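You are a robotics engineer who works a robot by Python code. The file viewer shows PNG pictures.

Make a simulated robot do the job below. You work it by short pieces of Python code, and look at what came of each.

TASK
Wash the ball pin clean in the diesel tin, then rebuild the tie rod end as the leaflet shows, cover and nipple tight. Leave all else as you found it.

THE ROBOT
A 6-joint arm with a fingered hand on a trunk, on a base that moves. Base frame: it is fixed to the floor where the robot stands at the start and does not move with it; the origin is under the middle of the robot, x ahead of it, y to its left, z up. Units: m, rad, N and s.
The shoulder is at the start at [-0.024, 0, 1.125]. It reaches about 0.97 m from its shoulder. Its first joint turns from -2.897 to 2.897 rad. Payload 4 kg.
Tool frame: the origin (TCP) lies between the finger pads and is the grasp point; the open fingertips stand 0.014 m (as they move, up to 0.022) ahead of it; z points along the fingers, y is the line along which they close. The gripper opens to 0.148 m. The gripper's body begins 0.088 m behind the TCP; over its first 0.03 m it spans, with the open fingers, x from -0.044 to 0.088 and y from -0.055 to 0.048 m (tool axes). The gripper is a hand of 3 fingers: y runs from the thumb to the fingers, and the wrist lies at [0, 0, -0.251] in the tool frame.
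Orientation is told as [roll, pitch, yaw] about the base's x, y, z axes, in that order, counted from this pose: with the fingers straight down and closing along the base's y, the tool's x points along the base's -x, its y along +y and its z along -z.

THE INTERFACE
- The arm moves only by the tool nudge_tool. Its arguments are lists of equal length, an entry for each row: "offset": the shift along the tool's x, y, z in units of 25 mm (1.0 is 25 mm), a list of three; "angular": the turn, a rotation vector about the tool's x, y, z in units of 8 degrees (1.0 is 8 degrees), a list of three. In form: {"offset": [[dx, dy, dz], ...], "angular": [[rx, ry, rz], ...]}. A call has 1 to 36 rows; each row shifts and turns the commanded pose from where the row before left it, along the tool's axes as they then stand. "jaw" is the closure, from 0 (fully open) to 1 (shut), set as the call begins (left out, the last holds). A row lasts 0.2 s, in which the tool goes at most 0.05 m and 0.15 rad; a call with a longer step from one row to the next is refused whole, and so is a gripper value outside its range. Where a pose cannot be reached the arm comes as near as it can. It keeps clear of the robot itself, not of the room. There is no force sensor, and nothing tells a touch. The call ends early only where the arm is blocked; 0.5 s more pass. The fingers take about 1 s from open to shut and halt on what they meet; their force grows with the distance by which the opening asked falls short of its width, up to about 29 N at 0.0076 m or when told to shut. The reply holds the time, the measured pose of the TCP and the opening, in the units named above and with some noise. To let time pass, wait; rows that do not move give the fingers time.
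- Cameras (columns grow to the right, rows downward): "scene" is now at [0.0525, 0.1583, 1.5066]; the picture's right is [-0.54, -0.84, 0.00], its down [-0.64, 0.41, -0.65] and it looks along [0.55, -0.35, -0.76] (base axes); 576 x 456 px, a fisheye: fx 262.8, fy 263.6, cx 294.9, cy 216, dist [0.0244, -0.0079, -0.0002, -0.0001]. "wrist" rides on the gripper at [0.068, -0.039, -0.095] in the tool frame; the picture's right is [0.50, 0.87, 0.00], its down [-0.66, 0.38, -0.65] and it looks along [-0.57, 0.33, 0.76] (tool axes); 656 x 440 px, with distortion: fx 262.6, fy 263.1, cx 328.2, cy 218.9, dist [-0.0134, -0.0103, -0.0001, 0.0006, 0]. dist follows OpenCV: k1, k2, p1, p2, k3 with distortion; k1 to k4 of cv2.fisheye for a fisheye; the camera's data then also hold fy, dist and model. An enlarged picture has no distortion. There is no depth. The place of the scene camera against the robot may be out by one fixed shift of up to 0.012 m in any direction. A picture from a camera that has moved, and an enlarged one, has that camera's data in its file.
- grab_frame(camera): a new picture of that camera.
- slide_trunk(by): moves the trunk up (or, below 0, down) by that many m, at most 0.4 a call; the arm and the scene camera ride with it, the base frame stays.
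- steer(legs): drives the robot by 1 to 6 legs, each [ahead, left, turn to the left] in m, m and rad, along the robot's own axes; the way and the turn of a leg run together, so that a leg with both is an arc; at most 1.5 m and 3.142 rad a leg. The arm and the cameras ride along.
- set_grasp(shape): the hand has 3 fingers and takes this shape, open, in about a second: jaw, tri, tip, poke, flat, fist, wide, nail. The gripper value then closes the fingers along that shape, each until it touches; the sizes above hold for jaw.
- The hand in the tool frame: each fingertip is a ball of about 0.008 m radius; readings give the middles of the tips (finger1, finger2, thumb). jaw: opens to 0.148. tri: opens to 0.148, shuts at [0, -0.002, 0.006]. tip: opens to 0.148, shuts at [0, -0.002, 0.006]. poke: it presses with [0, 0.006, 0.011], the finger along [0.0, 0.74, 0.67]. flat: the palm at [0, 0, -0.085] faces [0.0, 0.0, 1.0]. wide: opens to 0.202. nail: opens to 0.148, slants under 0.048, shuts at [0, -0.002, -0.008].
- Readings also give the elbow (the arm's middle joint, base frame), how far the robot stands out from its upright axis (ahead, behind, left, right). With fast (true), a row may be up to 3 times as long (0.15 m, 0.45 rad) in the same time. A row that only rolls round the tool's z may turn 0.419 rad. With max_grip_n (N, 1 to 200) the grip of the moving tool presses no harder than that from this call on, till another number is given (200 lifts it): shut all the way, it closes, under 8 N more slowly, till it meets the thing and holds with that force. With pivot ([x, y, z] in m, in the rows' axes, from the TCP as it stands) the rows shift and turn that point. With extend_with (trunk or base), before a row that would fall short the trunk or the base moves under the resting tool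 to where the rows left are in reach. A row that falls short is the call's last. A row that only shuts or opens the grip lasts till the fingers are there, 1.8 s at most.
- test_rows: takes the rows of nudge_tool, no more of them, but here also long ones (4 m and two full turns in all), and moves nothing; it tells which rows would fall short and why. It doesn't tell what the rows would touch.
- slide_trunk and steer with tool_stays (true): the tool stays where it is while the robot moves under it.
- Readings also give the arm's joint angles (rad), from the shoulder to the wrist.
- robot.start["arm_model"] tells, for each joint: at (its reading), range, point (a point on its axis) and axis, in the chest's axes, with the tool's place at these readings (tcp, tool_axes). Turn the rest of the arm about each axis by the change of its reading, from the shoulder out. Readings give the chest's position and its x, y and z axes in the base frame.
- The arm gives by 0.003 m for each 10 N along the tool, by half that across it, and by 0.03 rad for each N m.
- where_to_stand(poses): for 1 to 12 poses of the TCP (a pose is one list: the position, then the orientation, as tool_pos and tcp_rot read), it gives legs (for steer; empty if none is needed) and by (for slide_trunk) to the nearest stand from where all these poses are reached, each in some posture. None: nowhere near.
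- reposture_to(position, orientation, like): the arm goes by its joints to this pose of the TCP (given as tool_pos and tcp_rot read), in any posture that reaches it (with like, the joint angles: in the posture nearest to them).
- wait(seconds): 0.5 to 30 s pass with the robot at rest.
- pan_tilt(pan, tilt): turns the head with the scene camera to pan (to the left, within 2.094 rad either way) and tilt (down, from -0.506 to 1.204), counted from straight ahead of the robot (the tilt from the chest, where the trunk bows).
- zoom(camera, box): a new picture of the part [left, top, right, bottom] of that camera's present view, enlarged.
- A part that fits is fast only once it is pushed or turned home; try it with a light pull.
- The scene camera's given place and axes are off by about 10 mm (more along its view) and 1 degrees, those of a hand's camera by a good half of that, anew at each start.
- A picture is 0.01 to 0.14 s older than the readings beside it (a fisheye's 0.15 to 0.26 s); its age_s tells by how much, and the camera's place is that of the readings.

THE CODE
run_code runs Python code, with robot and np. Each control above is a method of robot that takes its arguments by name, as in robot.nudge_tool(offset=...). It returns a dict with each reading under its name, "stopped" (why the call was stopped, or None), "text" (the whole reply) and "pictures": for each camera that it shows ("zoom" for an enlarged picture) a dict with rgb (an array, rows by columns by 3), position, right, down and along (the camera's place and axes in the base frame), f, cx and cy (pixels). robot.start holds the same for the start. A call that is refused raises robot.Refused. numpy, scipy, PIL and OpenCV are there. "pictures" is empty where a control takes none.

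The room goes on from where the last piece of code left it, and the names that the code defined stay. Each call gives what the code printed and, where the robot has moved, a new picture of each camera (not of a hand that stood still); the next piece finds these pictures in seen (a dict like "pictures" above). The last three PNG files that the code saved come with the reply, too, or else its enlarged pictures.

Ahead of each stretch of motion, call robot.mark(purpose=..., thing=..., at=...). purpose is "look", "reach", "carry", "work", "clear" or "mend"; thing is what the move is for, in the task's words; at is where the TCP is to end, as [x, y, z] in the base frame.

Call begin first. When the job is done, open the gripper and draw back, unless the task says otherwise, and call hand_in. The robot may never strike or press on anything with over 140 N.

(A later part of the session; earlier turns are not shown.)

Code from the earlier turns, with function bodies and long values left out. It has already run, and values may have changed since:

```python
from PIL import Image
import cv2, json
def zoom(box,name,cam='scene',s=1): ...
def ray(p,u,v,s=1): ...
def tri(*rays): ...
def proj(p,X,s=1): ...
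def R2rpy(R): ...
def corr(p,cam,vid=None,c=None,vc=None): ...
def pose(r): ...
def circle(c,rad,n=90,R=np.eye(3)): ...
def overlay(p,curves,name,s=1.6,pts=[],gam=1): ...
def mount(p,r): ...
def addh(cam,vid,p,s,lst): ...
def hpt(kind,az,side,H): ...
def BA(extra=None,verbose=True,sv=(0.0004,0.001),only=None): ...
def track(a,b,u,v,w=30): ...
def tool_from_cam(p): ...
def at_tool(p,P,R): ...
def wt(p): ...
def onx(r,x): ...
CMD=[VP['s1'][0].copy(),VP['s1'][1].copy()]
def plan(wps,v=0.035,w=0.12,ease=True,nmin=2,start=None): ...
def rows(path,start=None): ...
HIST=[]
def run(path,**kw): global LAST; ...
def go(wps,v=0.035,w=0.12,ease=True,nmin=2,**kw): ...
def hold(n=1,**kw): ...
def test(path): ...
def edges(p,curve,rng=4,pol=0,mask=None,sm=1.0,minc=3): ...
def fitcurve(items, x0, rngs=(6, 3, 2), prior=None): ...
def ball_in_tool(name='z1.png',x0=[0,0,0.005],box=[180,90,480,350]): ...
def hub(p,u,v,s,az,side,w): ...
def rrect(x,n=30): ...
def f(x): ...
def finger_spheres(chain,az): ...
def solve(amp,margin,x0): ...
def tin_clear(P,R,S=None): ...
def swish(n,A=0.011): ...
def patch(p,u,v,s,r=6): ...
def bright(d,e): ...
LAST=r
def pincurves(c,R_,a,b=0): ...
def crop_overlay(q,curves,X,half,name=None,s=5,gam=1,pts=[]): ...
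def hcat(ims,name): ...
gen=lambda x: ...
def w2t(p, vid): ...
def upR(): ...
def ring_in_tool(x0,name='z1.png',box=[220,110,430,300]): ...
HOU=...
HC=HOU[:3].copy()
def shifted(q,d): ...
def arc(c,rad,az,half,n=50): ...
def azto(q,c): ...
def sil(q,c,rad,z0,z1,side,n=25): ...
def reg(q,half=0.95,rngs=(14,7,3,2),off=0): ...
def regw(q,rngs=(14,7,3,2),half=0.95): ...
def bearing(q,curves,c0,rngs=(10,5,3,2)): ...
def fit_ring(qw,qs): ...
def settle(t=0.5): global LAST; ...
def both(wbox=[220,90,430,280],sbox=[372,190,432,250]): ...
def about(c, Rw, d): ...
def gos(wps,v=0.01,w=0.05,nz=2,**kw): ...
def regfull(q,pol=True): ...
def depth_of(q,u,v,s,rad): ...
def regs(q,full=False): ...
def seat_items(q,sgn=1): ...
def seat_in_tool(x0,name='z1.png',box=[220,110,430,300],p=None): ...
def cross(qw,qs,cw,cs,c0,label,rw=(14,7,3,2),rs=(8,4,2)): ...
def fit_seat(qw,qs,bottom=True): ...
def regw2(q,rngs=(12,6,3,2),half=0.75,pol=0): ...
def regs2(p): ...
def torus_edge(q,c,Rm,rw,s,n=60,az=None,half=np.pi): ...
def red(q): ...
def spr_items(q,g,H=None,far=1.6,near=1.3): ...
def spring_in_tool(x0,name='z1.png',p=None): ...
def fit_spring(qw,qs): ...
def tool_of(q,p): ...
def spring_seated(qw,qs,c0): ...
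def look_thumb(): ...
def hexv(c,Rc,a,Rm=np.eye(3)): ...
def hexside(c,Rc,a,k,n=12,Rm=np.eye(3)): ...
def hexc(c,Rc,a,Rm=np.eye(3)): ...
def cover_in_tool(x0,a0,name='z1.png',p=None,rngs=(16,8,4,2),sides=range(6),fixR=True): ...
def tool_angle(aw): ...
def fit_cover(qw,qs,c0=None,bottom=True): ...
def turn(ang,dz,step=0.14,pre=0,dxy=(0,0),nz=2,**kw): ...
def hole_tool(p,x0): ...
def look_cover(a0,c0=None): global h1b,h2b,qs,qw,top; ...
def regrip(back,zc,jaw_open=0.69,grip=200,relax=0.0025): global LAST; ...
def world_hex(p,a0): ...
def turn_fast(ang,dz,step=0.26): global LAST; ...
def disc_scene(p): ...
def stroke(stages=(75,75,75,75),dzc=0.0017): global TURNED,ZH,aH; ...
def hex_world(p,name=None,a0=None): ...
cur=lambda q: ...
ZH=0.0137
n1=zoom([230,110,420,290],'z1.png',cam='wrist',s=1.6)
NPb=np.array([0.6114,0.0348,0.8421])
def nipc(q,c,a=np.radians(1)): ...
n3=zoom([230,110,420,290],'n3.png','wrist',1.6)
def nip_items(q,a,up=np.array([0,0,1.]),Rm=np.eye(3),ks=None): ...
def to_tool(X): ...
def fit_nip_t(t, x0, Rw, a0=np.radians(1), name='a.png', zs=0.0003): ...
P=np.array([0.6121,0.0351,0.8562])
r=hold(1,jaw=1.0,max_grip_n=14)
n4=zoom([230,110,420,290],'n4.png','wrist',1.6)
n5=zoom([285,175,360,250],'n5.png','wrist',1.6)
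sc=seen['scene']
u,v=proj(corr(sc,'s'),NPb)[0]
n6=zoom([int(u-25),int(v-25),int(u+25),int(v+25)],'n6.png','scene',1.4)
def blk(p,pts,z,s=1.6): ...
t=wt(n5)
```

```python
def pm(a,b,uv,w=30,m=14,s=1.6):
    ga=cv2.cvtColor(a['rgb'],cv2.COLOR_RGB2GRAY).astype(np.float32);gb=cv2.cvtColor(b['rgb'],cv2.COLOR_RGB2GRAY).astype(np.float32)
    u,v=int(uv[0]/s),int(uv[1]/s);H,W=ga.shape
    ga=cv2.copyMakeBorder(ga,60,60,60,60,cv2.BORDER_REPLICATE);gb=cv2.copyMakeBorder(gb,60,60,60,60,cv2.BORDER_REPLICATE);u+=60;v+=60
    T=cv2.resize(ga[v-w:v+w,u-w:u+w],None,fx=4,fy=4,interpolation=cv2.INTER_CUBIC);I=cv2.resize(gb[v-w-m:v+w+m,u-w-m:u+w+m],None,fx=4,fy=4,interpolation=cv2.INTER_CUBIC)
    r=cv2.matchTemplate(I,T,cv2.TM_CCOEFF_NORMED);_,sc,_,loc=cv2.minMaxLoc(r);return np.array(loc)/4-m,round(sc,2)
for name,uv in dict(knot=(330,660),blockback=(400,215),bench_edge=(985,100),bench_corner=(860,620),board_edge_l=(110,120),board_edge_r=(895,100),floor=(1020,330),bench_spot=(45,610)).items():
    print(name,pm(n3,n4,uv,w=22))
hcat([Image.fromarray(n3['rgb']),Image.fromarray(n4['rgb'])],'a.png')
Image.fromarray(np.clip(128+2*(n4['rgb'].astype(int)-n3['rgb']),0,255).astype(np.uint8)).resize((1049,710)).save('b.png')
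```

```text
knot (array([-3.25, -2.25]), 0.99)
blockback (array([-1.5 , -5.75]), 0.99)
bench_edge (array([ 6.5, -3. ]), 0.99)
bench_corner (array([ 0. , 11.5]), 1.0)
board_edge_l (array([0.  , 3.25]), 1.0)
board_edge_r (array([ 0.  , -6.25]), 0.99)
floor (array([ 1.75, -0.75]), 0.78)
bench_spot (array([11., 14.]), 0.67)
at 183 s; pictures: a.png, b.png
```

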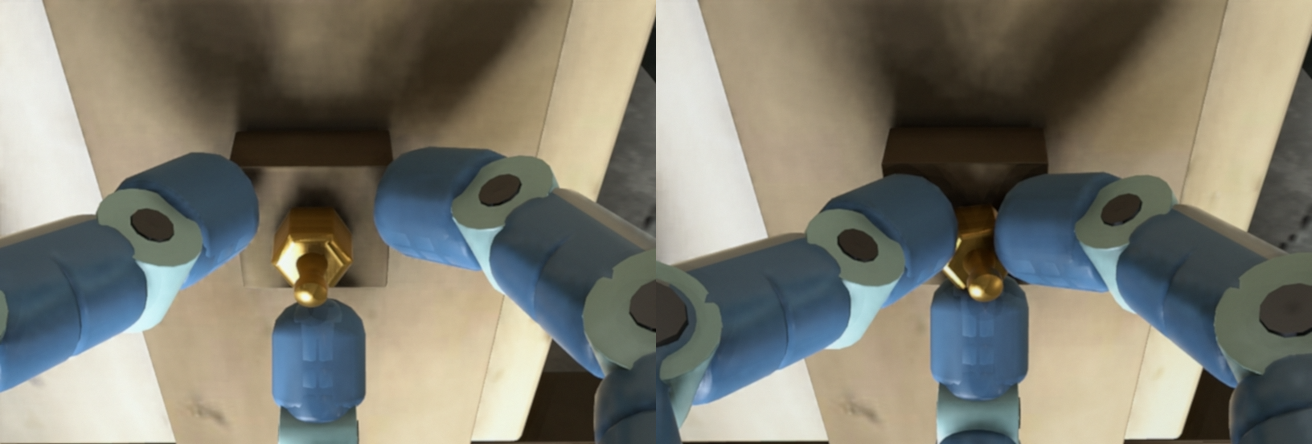

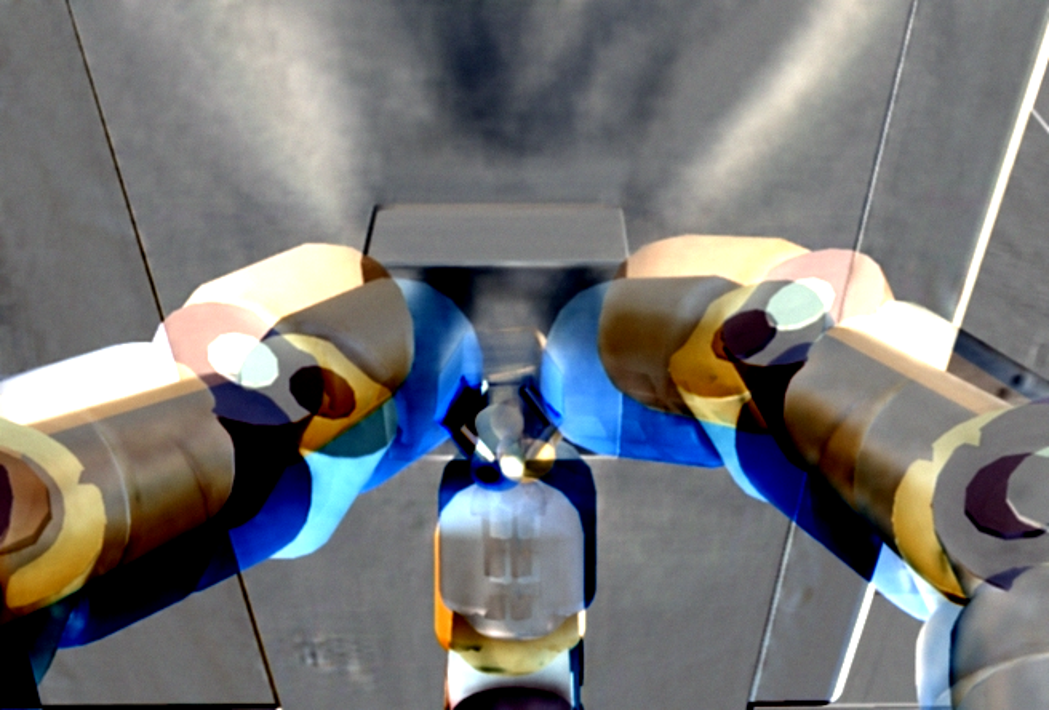

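```python
robot.mark(purpose='mend',thing='grease nipple',at=[0.6134,0.0355,0.8555])
P=np.array([0.6134,0.0355,0.8555])
r=run([(CMD[0].copy(),CMD[1].copy())]+[(P,CMD[1].copy())]*3,jaw=0.86)
print(r['fingertips'])
n7=zoom([285,175,360,250],'n7.png','wrist',1.6)
n8=zoom([230,110,420,290],'n8.png','wrist',1.6)
```

```text
t 184.2 stopped None cmd [0.6134 0.0355 0.8555] [0.    0.    1.065] err mm [-1.6  0.1  0.7] mrad [ 2. -0. -3.] gap 0.0184 q [-0.04, 0.562, 0.0, 1.927, -0.005, 0.52, -2.044]
[[0.0107, 0.0077, 0.0034], [-0.0121, 0.0071, 0.0052], [0.0002, -0.0151, 0.005]]
at 184 s; pictures: scene, wrist, n7.png, n8.png
```

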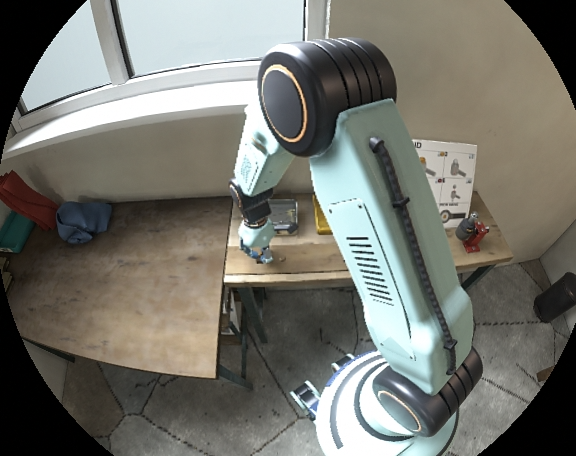

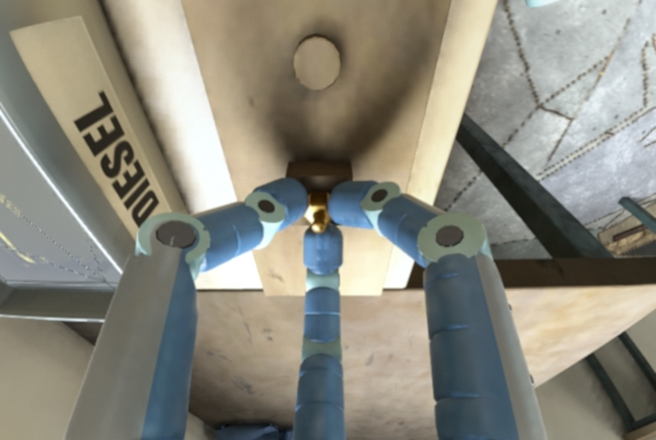

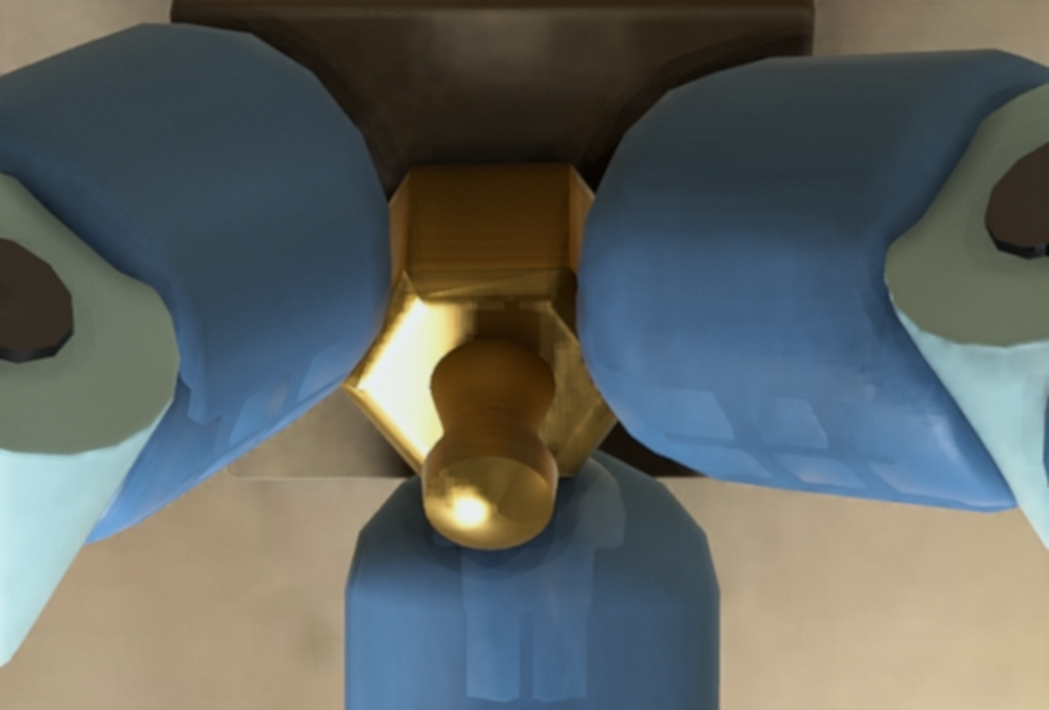

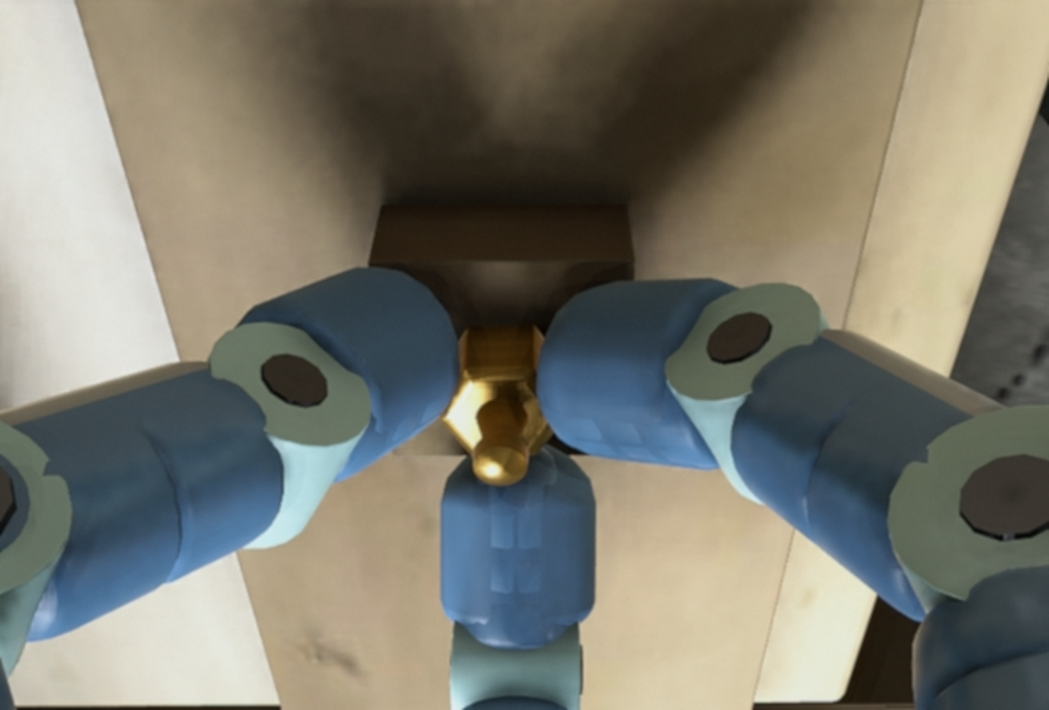

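```python
settle();print(LAST['fingertips'],LAST['tool_pos'],LAST['tcp_rot'])
for c,R_,r in HIST[-14:]:
    print(r['time'],c,r['tool_pos'],r['finger_gap'],r['fingertips'])
n9=zoom([285,175,360,250],'n9.png','wrist',1.6)
```

```text
settled err mm [-1.7  0.   0.9] gap 0.0176
[[0.0102, 0.006, 0.0036], [-0.0121, 0.0071, 0.0052], [0.0002, -0.0151, 0.005]] [0.6117, 0.0355, 0.8564] [0.001, -0.002, 1.062]
130.7 [ 0.6349 -0.351   0.9752] [0.6361, -0.3496, 0.9744] 0.0301 [[0.0191, 0.0107, 0.0052], [-0.0182, 0.0098, 0.005], [0.0004, -0.0211, 0.0046]]
133.0 [ 0.6349 -0.351   0.9748] [0.6361, -0.3492, 0.9741] 0.0301 [[0.0183, 0.0102, 0.0047], [-0.0182, 0.0098, 0.005], [0.0004, -0.0211, 0.0046]]
135.3 [ 0.6349 -0.351   0.9744] [0.6352, -0.35, 0.9746] 0.03 [[0.0183, 0.0102, 0.0047], [-0.0182, 0.0098, 0.005], [0.0003, -0.02, 0.0051]]
140.8 [ 0.6349 -0.351   0.9756] [0.6372, -0.3512, 0.9766] 0.0284 [[0.0194, 0.0096, 0.0067], [-0.0187, 0.0102, 0.0048], [-0.0005, -0.0206, 0.0045]]
153.1 [ 0.6349 -0.351   0.9735] [0.6348, -0.3515, 0.9743] 0.0279 [[0.0185, 0.0112, 0.0052], [-0.0192, 0.0112, 0.0054], [0.0007, -0.0206, 0.0052]]
165.2 [ 0.6349 -0.351   0.9726] [0.6353, -0.3503, 0.9738] 0.0278 [[0.0179, 0.0096, 0.0048], [-0.0183, 0.0102, 0.0058], [-0.0004, -0.0204, 0.0045]]
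172.5 [ 0.6349 -0.351   0.9717] [0.6408, -0.3534, 0.9726] 0.0262 [[0.0176, 0.0025, 0.0044], [-0.0139, 0.0176, 0.0063], [-0.0004, -0.0201, 0.005]]
173.8 [ 0.6349 -0.351   0.9717] [0.6358, -0.3504, 0.9743] 0.0439 [[0.027, 0.0163, 0.0069], [-0.0258, 0.0158, 0.0068], [0.0001, -0.0296, 0.0062]]
174.7 [ 0.6349 -0.349   0.9957] [0.635, -0.349, 0.9975] 0.0456 [[0.026, 0.0149, 0.0063], [-0.0259, 0.0153, 0.0062], [0.0001, -0.0296, 0.0062]]
179.4 [0.611  0.0346 0.88  ] [0.6108, 0.0354, 0.8811] 0.0267 [[0.0189, 0.011, 0.0061], [-0.0191, 0.0109, 0.0057], [0.0, -0.0209, 0.0062]]
180.9 [0.6113 0.0343 0.8562] [0.6108, 0.0343, 0.8565] 0.0271 [[0.0189, 0.011, 0.0061], [-0.0191, 0.0109, 0.0057], [0.0, -0.0209, 0.0062]]
182.2 [0.6121 0.0351 0.8562] [0.6127, 0.0354, 0.8569] 0.0151 [[0.0127, 0.007, 0.0032], [-0.0106, 0.0076, 0.0056], [-0.0013, -0.0116, 0.0055]]
182.9 [0.6121 0.0351 0.8562] [0.6126, 0.0354, 0.8569] 0.015 [[0.0117, 0.0076, 0.0036], [-0.0103, 0.0069, 0.0055], [-0.0013, -0.0116, 0.0055]]
184.2 [0.6134 0.0355 0.8555] [0.6118, 0.0356, 0.8562] 0.0184 [[0.0107, 0.0077, 0.0034], [-0.0121, 0.0071, 0.0052], [0.0002, -0.0151, 0.005]]
at 185 s; pictures: scene, wrist, n9.png
```

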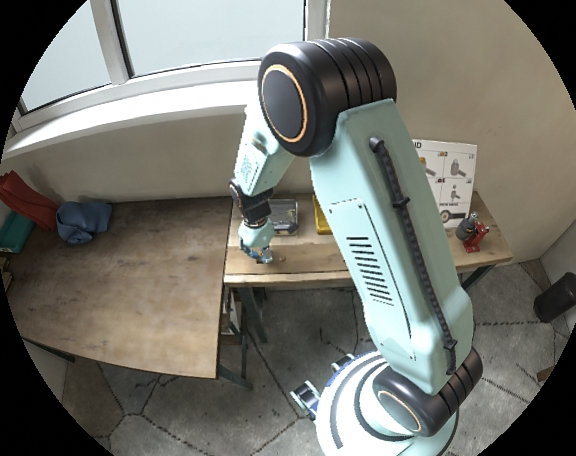

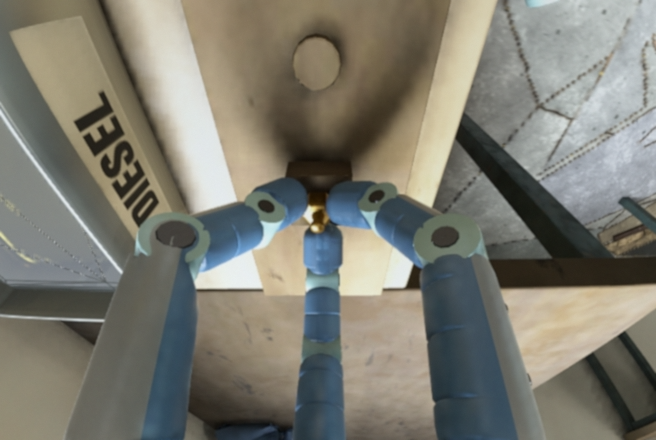

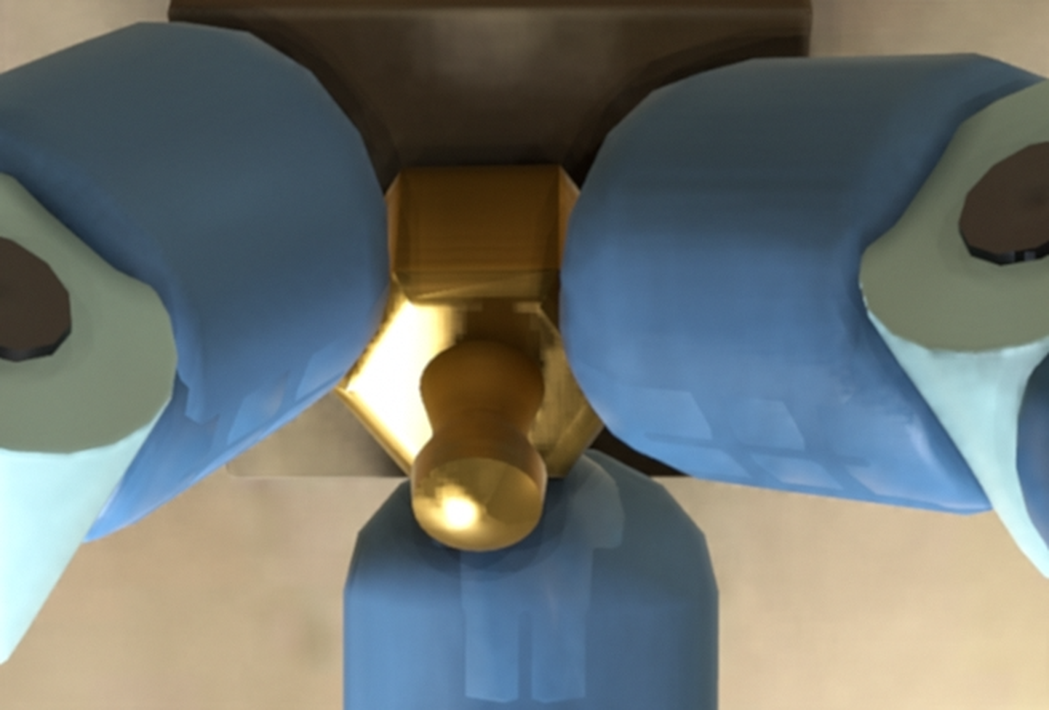

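```python
r=hold(2,jaw=0.82)
print(r['fingertips'])
n9=zoom([285,175,360,250],'n9.png','wrist',1.6)
```

```text
t 185.7 stopped None cmd [0.6134 0.0355 0.8555] [0.    0.    1.065] err mm [-1.7  0.1  0.7] mrad [ 2. -0. -3.] gap 0.0271 q [-0.04, 0.562, 0.0, 1.927, -0.005, 0.52, -2.044]
[[0.0165, 0.0097, 0.0045], [-0.0173, 0.0113, 0.0058], [0.0, -0.0206, 0.0049]]
at 186 s; pictures: scene, wrist, n9.png
```

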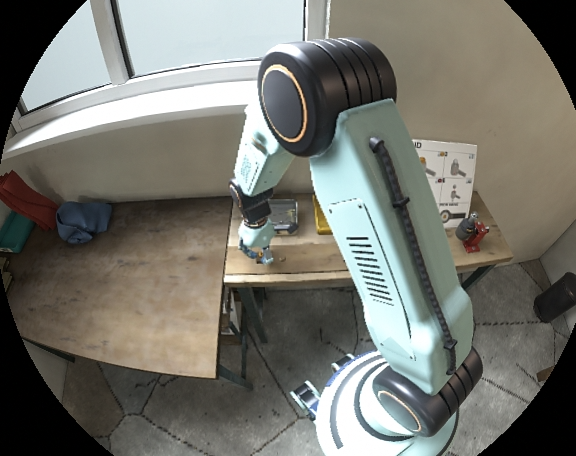

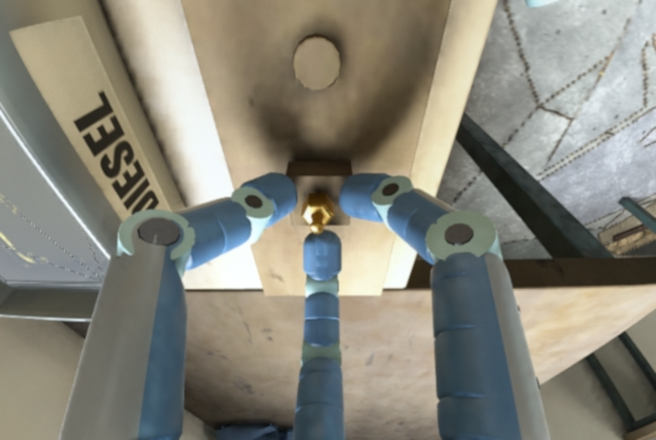

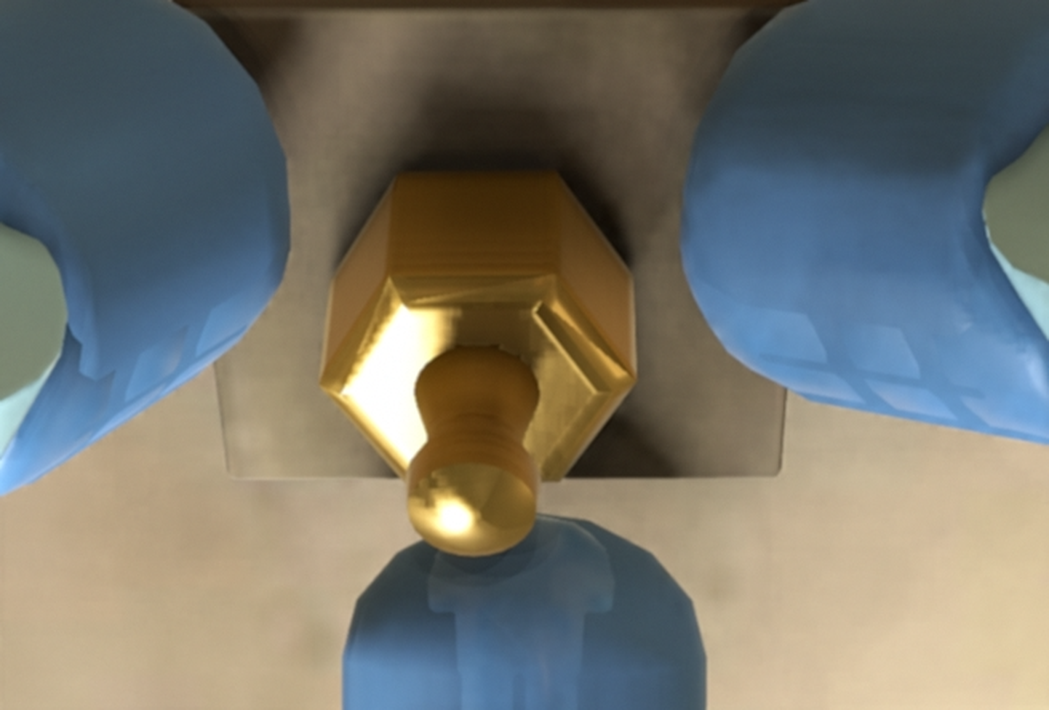

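```python
robot.mark(purpose='reach',thing='grease nipple',at=[0.6125,0.0355,0.856])
r=hold(1,jaw=1.0,max_grip_n=5)
print(r['fingertips'])
n10=zoom([285,175,360,250],'n10.png','wrist',1.6)
```

```text
t 187.0 stopped None cmd [0.6134 0.0355 0.8555] [0.    0.    1.065] err mm [-1.7  0.3  0.7] mrad [ 0.  1. -3.] gap 0.0105 q [-0.04, 0.562, 0.0, 1.925, -0.007, 0.522, -2.042]
[[0.0103, 0.0059, 0.0058], [-0.0129, 0.0064, 0.0052], [-0.0005, -0.0118, 0.0058]]
at 187 s; pictures: scene, wrist, n10.png
```

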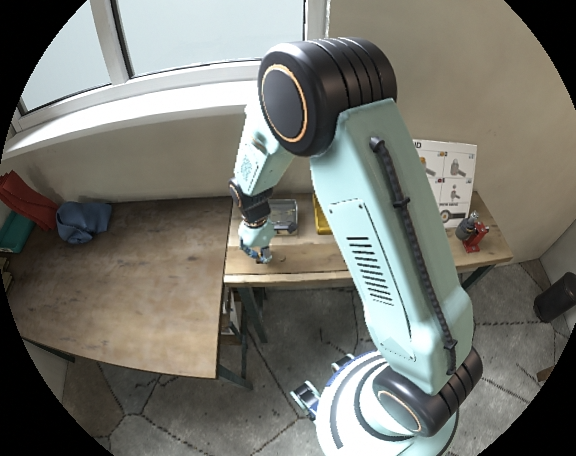

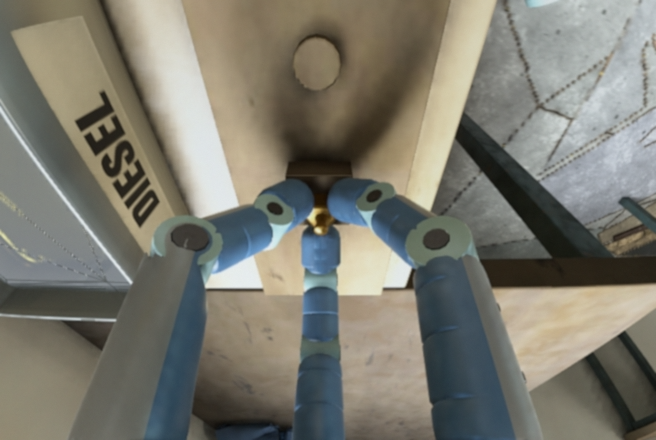

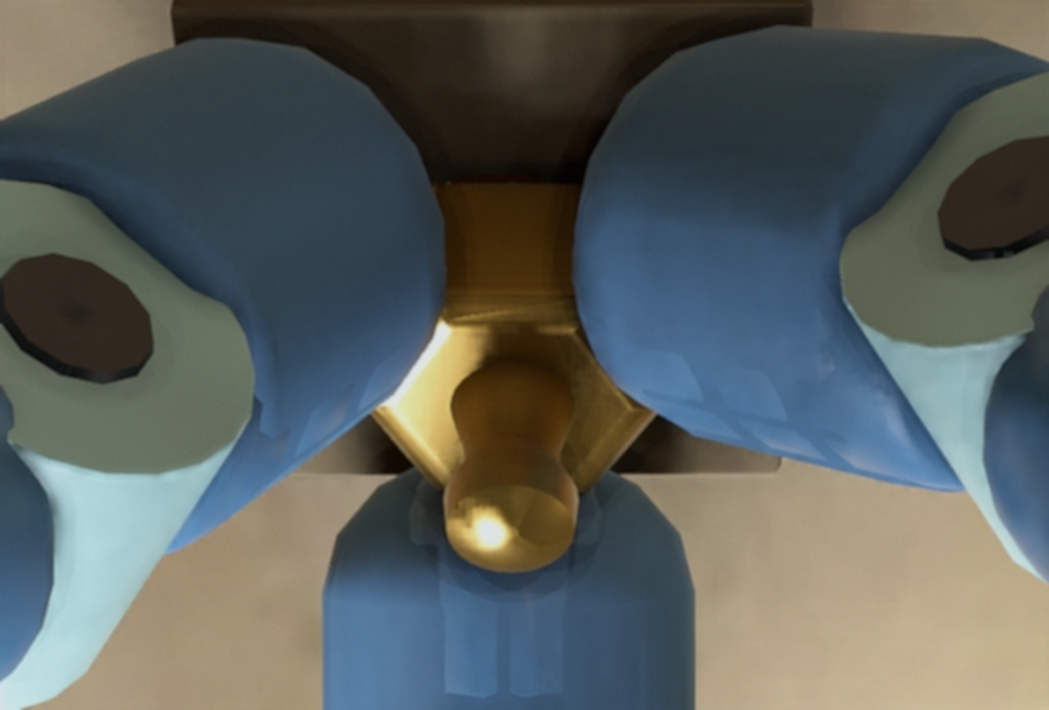

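```python
robot.mark(purpose='carry',thing='grease nipple',at=[0.635,-0.351,0.99])
r=hold(1,jaw=1.0,max_grip_n=9)
print(r['fingertips'])
zs=[f[2] for f in r['fingertips']]
if max(zs)-min(zs)<0.0015:
    r=gos([((0.6128,0.0355,0.882),None)],v=0.008,nz=1,ease=True)
    print(r['fingertips'])
n11=zoom([285,175,360,250],'n11.png','wrist',1.6)
n12=zoom([237,229,287,279],'n12.png','scene',1.4)
```

```text
t 188.2 stopped None cmd [0.6134 0.0355 0.8555] [0.    0.    1.065] err mm [-1.5  0.4  0.4] mrad [ 2. -0. -3.] gap 0.0107 q [-0.04, 0.564, 0.0, 1.925, -0.005, 0.518, -2.042]
[[0.0105, 0.0053, 0.0046], [-0.0122, 0.0069, 0.0048], [-0.0001, -0.0113, 0.0057]]
t 189.8 stopped None cmd [0.6128 0.0355 0.882 ] [0.    0.    1.065] err mm [ 0.9 -1.1 -0.8] mrad [ 2. -0. -3.] gap 0.011 q [-0.04, 0.511, 0.0, 1.925, -0.005, 0.572, -2.046]
[[0.0105, 0.0053, 0.0046], [-0.0122, 0.0069, 0.0048], [0.0, -0.011, 0.0052]]
at 190 s; pictures: scene, wrist, n11.png, n12.png
```

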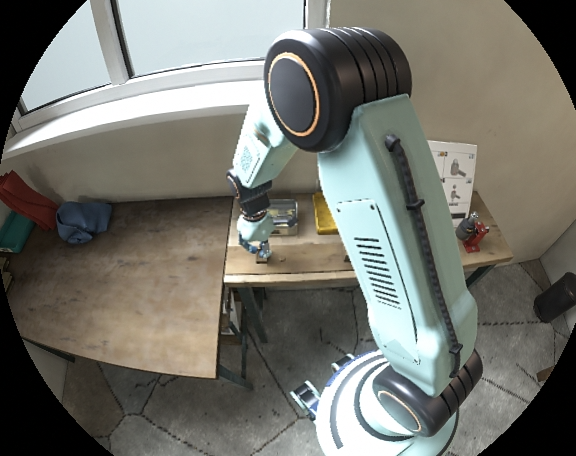

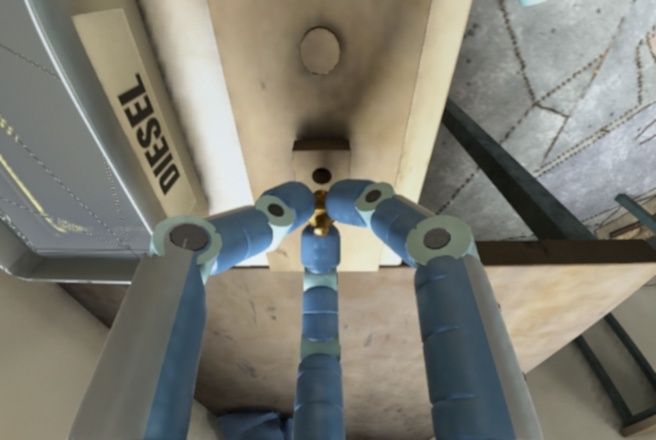

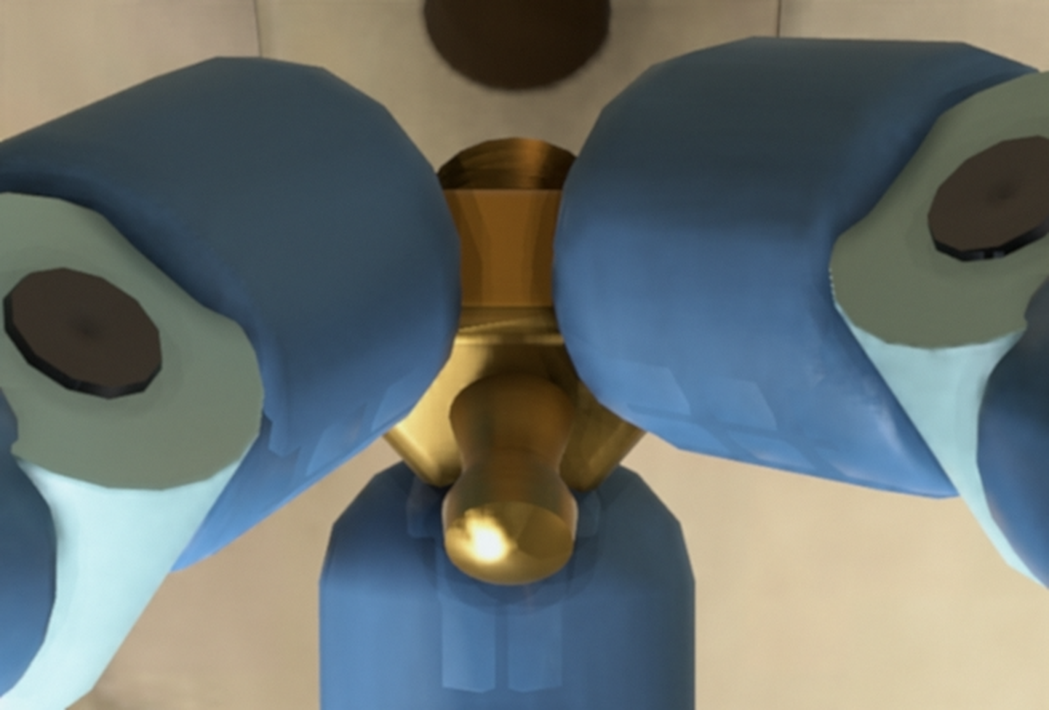

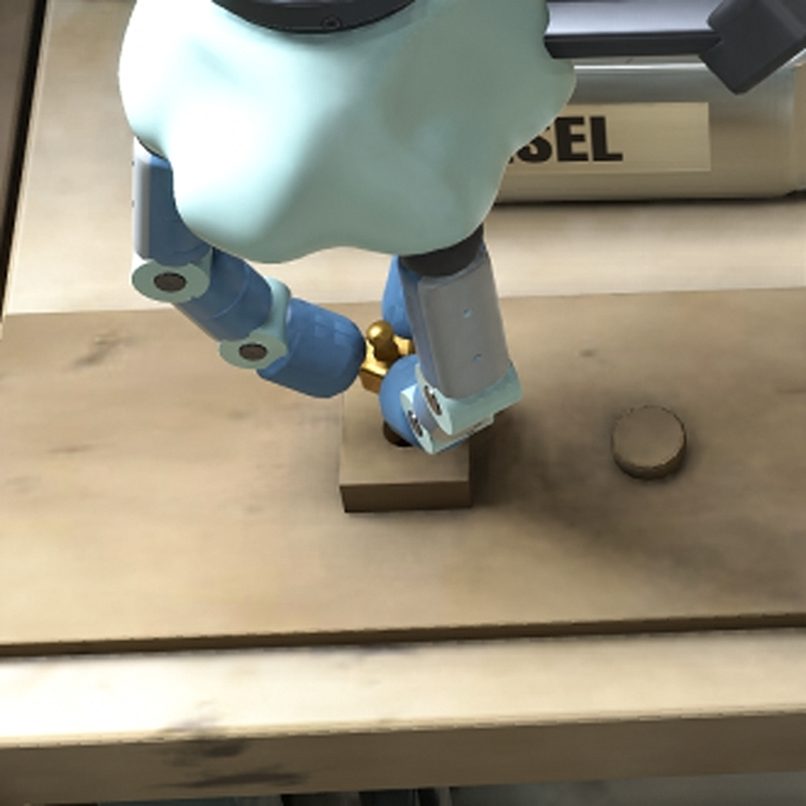

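```python
robot.mark(purpose='carry',thing='grease nipple',at=[0.635,-0.351,0.997])
wps=[((0.614,0.0,0.945),(0,0,1.04)),((0.626,-0.18,1.012),(0,0,0.96)),((0.6345,-0.33,1.014),(0,0,0.89)),((0.6349,-0.351,0.997),(0,0,0.88))]
path=plan(wps,v=0.035);path+= [path[-1]]*2
off,ang=rows(path);print(len(path),robot.test_rows(offset=off,angular=ang)['text'][:400])
```

```text
17 every row is in reach
fingertips at the last pose, as now bent (base frame): [[0.624, -0.356, 0.993], [0.637, -0.337, 0.993], [0.644, -0.358, 0.993]]
at 190 s; pictures: scene, wrist
```

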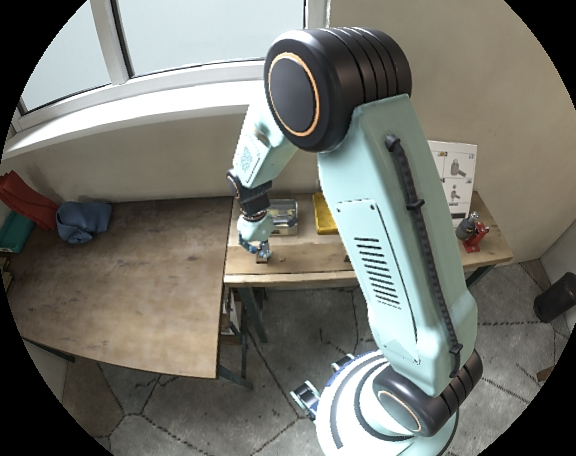

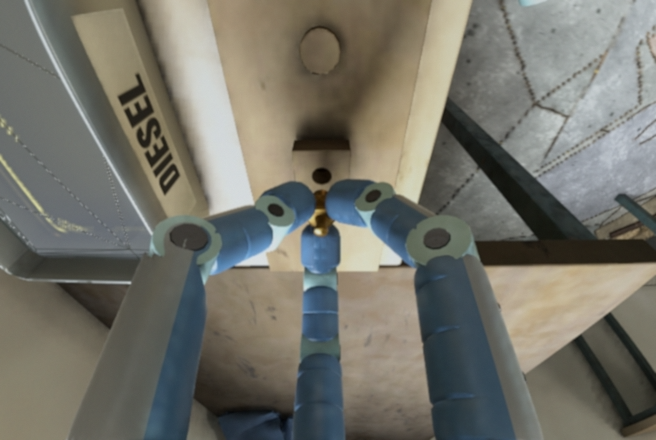

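```python
wps[-1]=((0.6349,-0.351,0.9985),(0,0,0.88))
path=plan(wps,v=0.035);path+= [path[-1]]*2
r=run(path);print(r['fingertips'])
m1=zoom([270,150,375,255],'m1.png','wrist',1.6)
m2=zoom([372,190,432,250],'m2.png','scene',1.6)
```

```text
t 193.4 stopped None cmd [ 0.6349 -0.351   0.9985] [0.   0.   0.88] err mm [-0.1  0.2  2.5] mrad [-2.  3.  4.] gap 0.0124 q [0.867, 0.257, 0.0, 2.0, 0.136, 0.806, -2.868]
[[0.0096, 0.0052, 0.005], [-0.0121, 0.0063, 0.0052], [0.0, -0.0119, 0.005]]
at 193 s; pictures: scene, wrist, m1.png, m2.png
```

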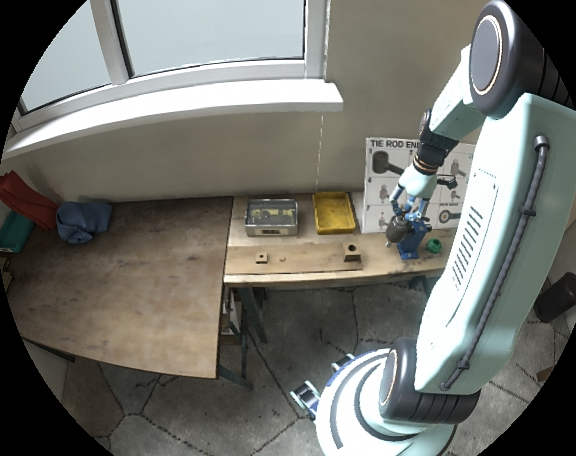

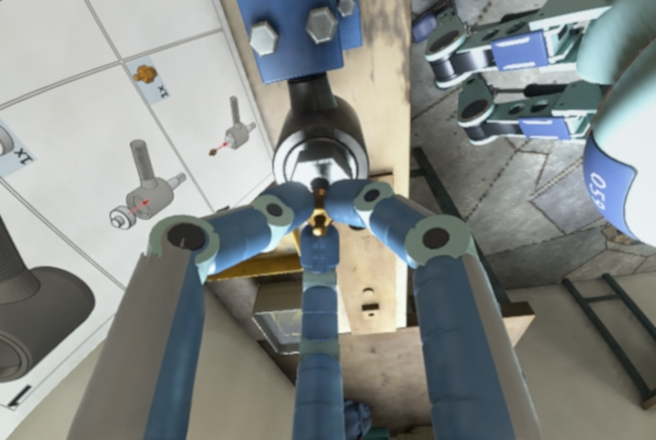

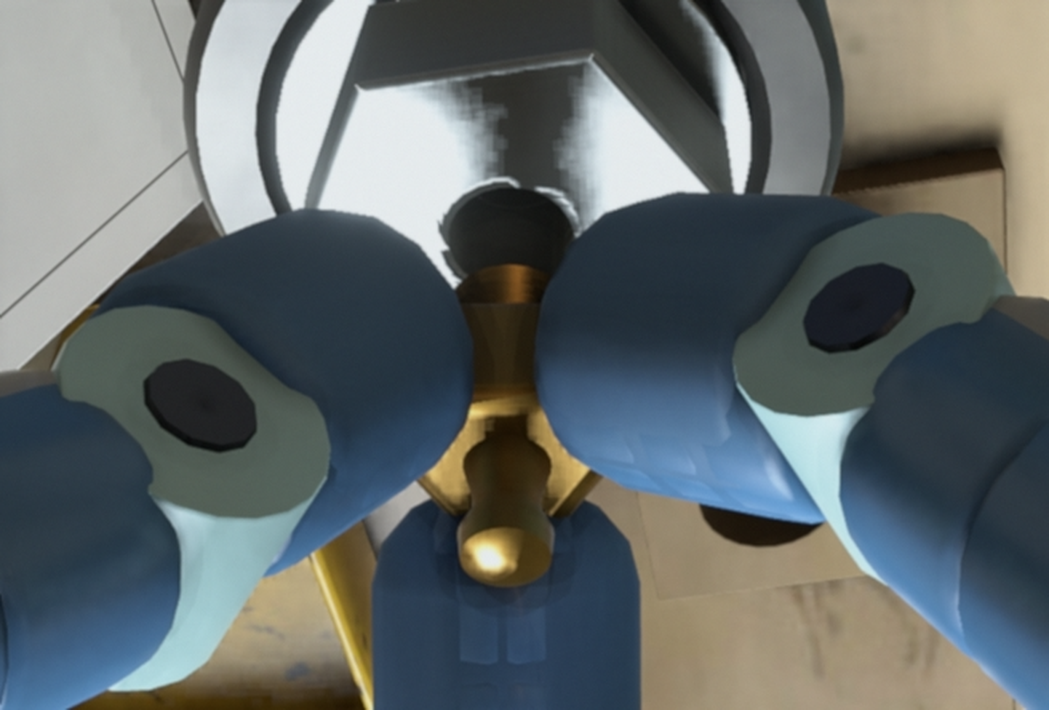

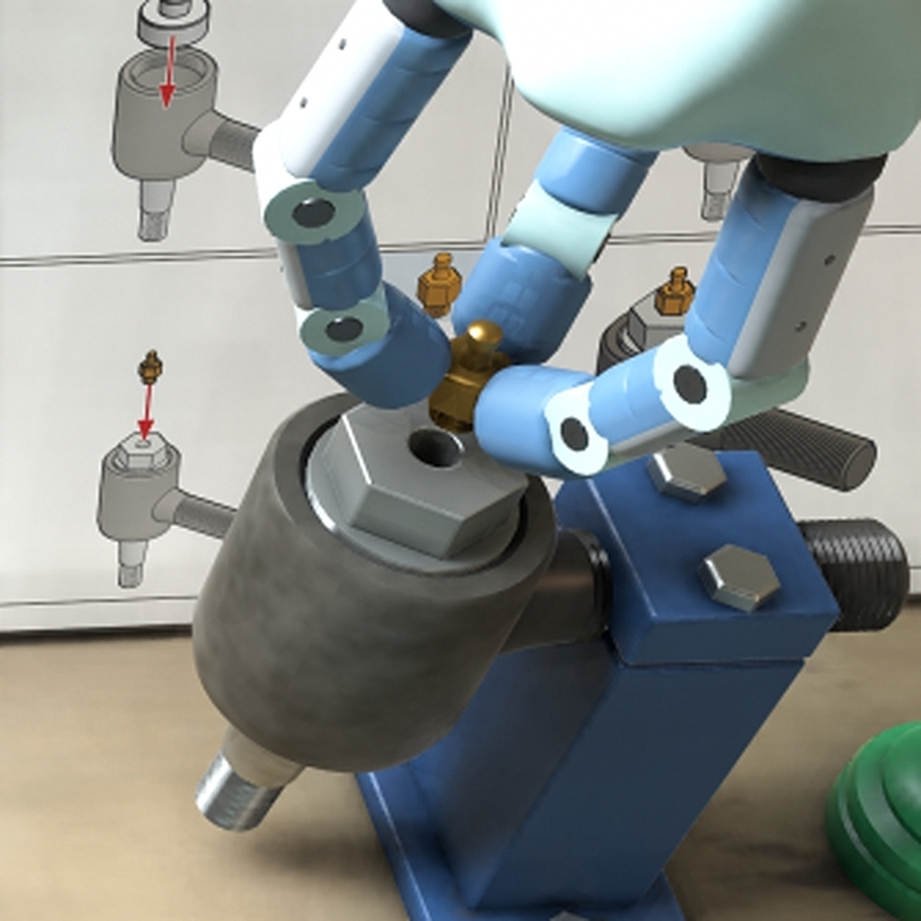

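```python
HO=HC+[0,0,ZH]
def reg_hole(q,half=np.pi,rad=0.0052,far=False):
    az=azto(q,HO)+(np.pi if far else 0);u=HO-q['position'];u/=np.linalg.norm(u)
    x,n,e=fitcurve([(q,lambda x:arc(HO+x,rad,az,half),0,None)],[0,0,0],rngs=(14,7,3,2),prior=lambda x:np.r_[x@u/0.00005,x/0.02])
    print('hole',(x*1000).round(2),n,round(e,2));return shifted(q,-x)
def reg_hex(q,ks,a=np.radians(59),R=0.0182,dz=-0.0005):
    u=HO-q['position'];u/=np.linalg.norm(u)
    items=[(q,(lambda x,k=k:hexside(HO+x[:3]+[0,0,dz],R,a+x[3],k,20)),0,None) for k in ks]
    x,n,e=fitcurve(items,[0,0,0,0],rngs=(12,6,3,2),prior=lambda x:np.r_[x[:3]@u/0.00005,x[:3]/0.02,x[3]/0.05])
    print('hex',(x*1000).round(2),n,round(e,2));return shifted(q,-x[:3])
qw=corr(m1,'w');qs=regs2(m2)
ims=[]
for q,h,s in((qw,130,3),(qs,65,6)):
    ims.append(crop_overlay(q,[circle(HO,0.0052),hexc(HO,0.0178,np.radians(59)),circle(HC,HOU[3])],HO+[0,0,0.008],h,s=s,gam=0.7))
hcat(ims,'a.png')
```

```text
regs2 [-0.6   0.29 -0.53] 5 [0.12 0.09]
at 193 s; pictures: a.png
```

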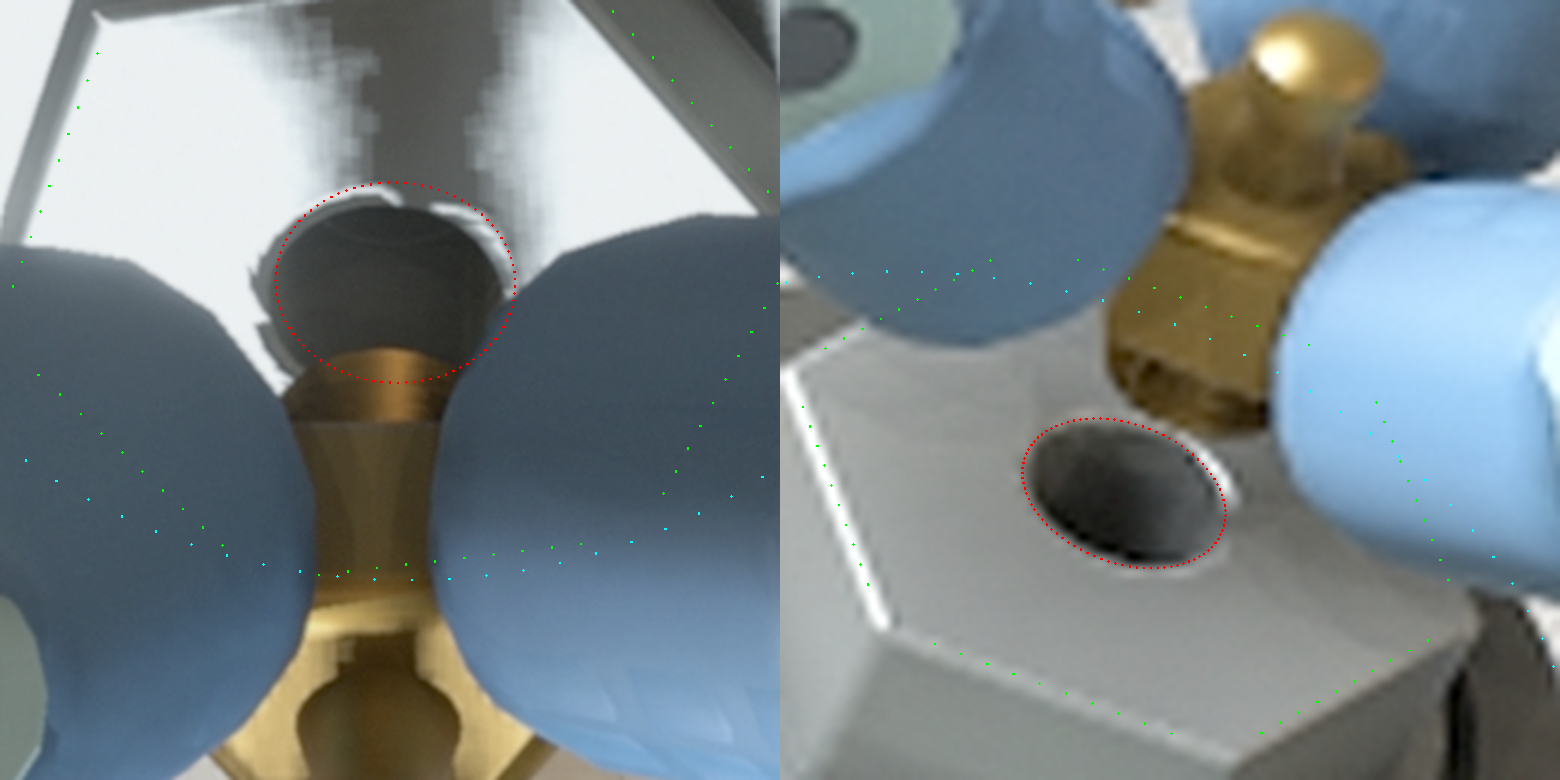

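```python
def reg_hole(q,half=np.pi,rad=0.005,dz=-0.0003):
    az=azto(q,HO);u=HO-q['position'];u/=np.linalg.norm(u)
    x,n,e=fitcurve([(q,lambda x:arc(HO+x+[0,0,dz],rad,az,half),1,None)],[0,0,0],rngs=(10,5,3,2),prior=lambda x:np.r_[x@u/0.00005,x/0.02])
    print('hole',(x*1000).round(2),n,round(e,2));return shifted(q,-x)
qw1=reg_hole(qw,half=1.5);qs1=reg_hole(qs)
# head picks
def pick(q,X,h,s,uv):
    u,v=proj(q,X)[0];u0=max(0,int(u-h));v0=max(0,int(v-h));return u0+(uv[0]+.5)/s-.5,v0+(uv[1]+.5)/s-.5
hs_=pick(qs,HO+[0,0,0.008],65,6,(1316-780,63))
hw_=((506+.5)/1.6-.5,(555+.5)/1.6-.5)
H_,res=tri(ray(qw1,*hw_),ray(qs1,*hs_));print('head',(H_-HO)*1000,res)
Pt,Rt=tool_of(qw1,m1);print('tool',(Pt-HO)*1000,R2rpy(Rt),'head in tool',Rt.T@(H_-Pt)*1000)
def nipm(q,E,a,L=0.008,hh=0.010,hd=0.0195):
    return [circle(E,0.0043),hexc(E+[0,0,L],0.0081,a),hexc(E+[0,0,L+hh],0.0081,a),circle(E+[0,0,L+hd],0.0031)]
a=CMD_yaw=0.88-1.065+np.radians(1)
E=H_-[0,0,0.0275]
ims=[crop_overlay(q,[circle(HO-[0,0,0.0003],0.005)]+nipm(q,E,a),HO+[0,0,0.02],h,s=s,gam=0.7) for q,h,s in((qw1,150,3),(qs1,56,8))]
hcat(ims,'a.png')
```

```text
hole [1.16 0.28 0.35] [32] 0.3
hole [ 0.08 -0.11  0.13] [50] 0.15
head [-0.7167  2.0903 34.849 ] [8.289711695257954e-05, 8.289711695277841e-05]
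tool [-0.9884  0.2947 30.0172] [0.0005 0.0035 0.8852] head in tool [-1.5449  0.9289 -4.8367]
at 193 s; pictures: a.png
```

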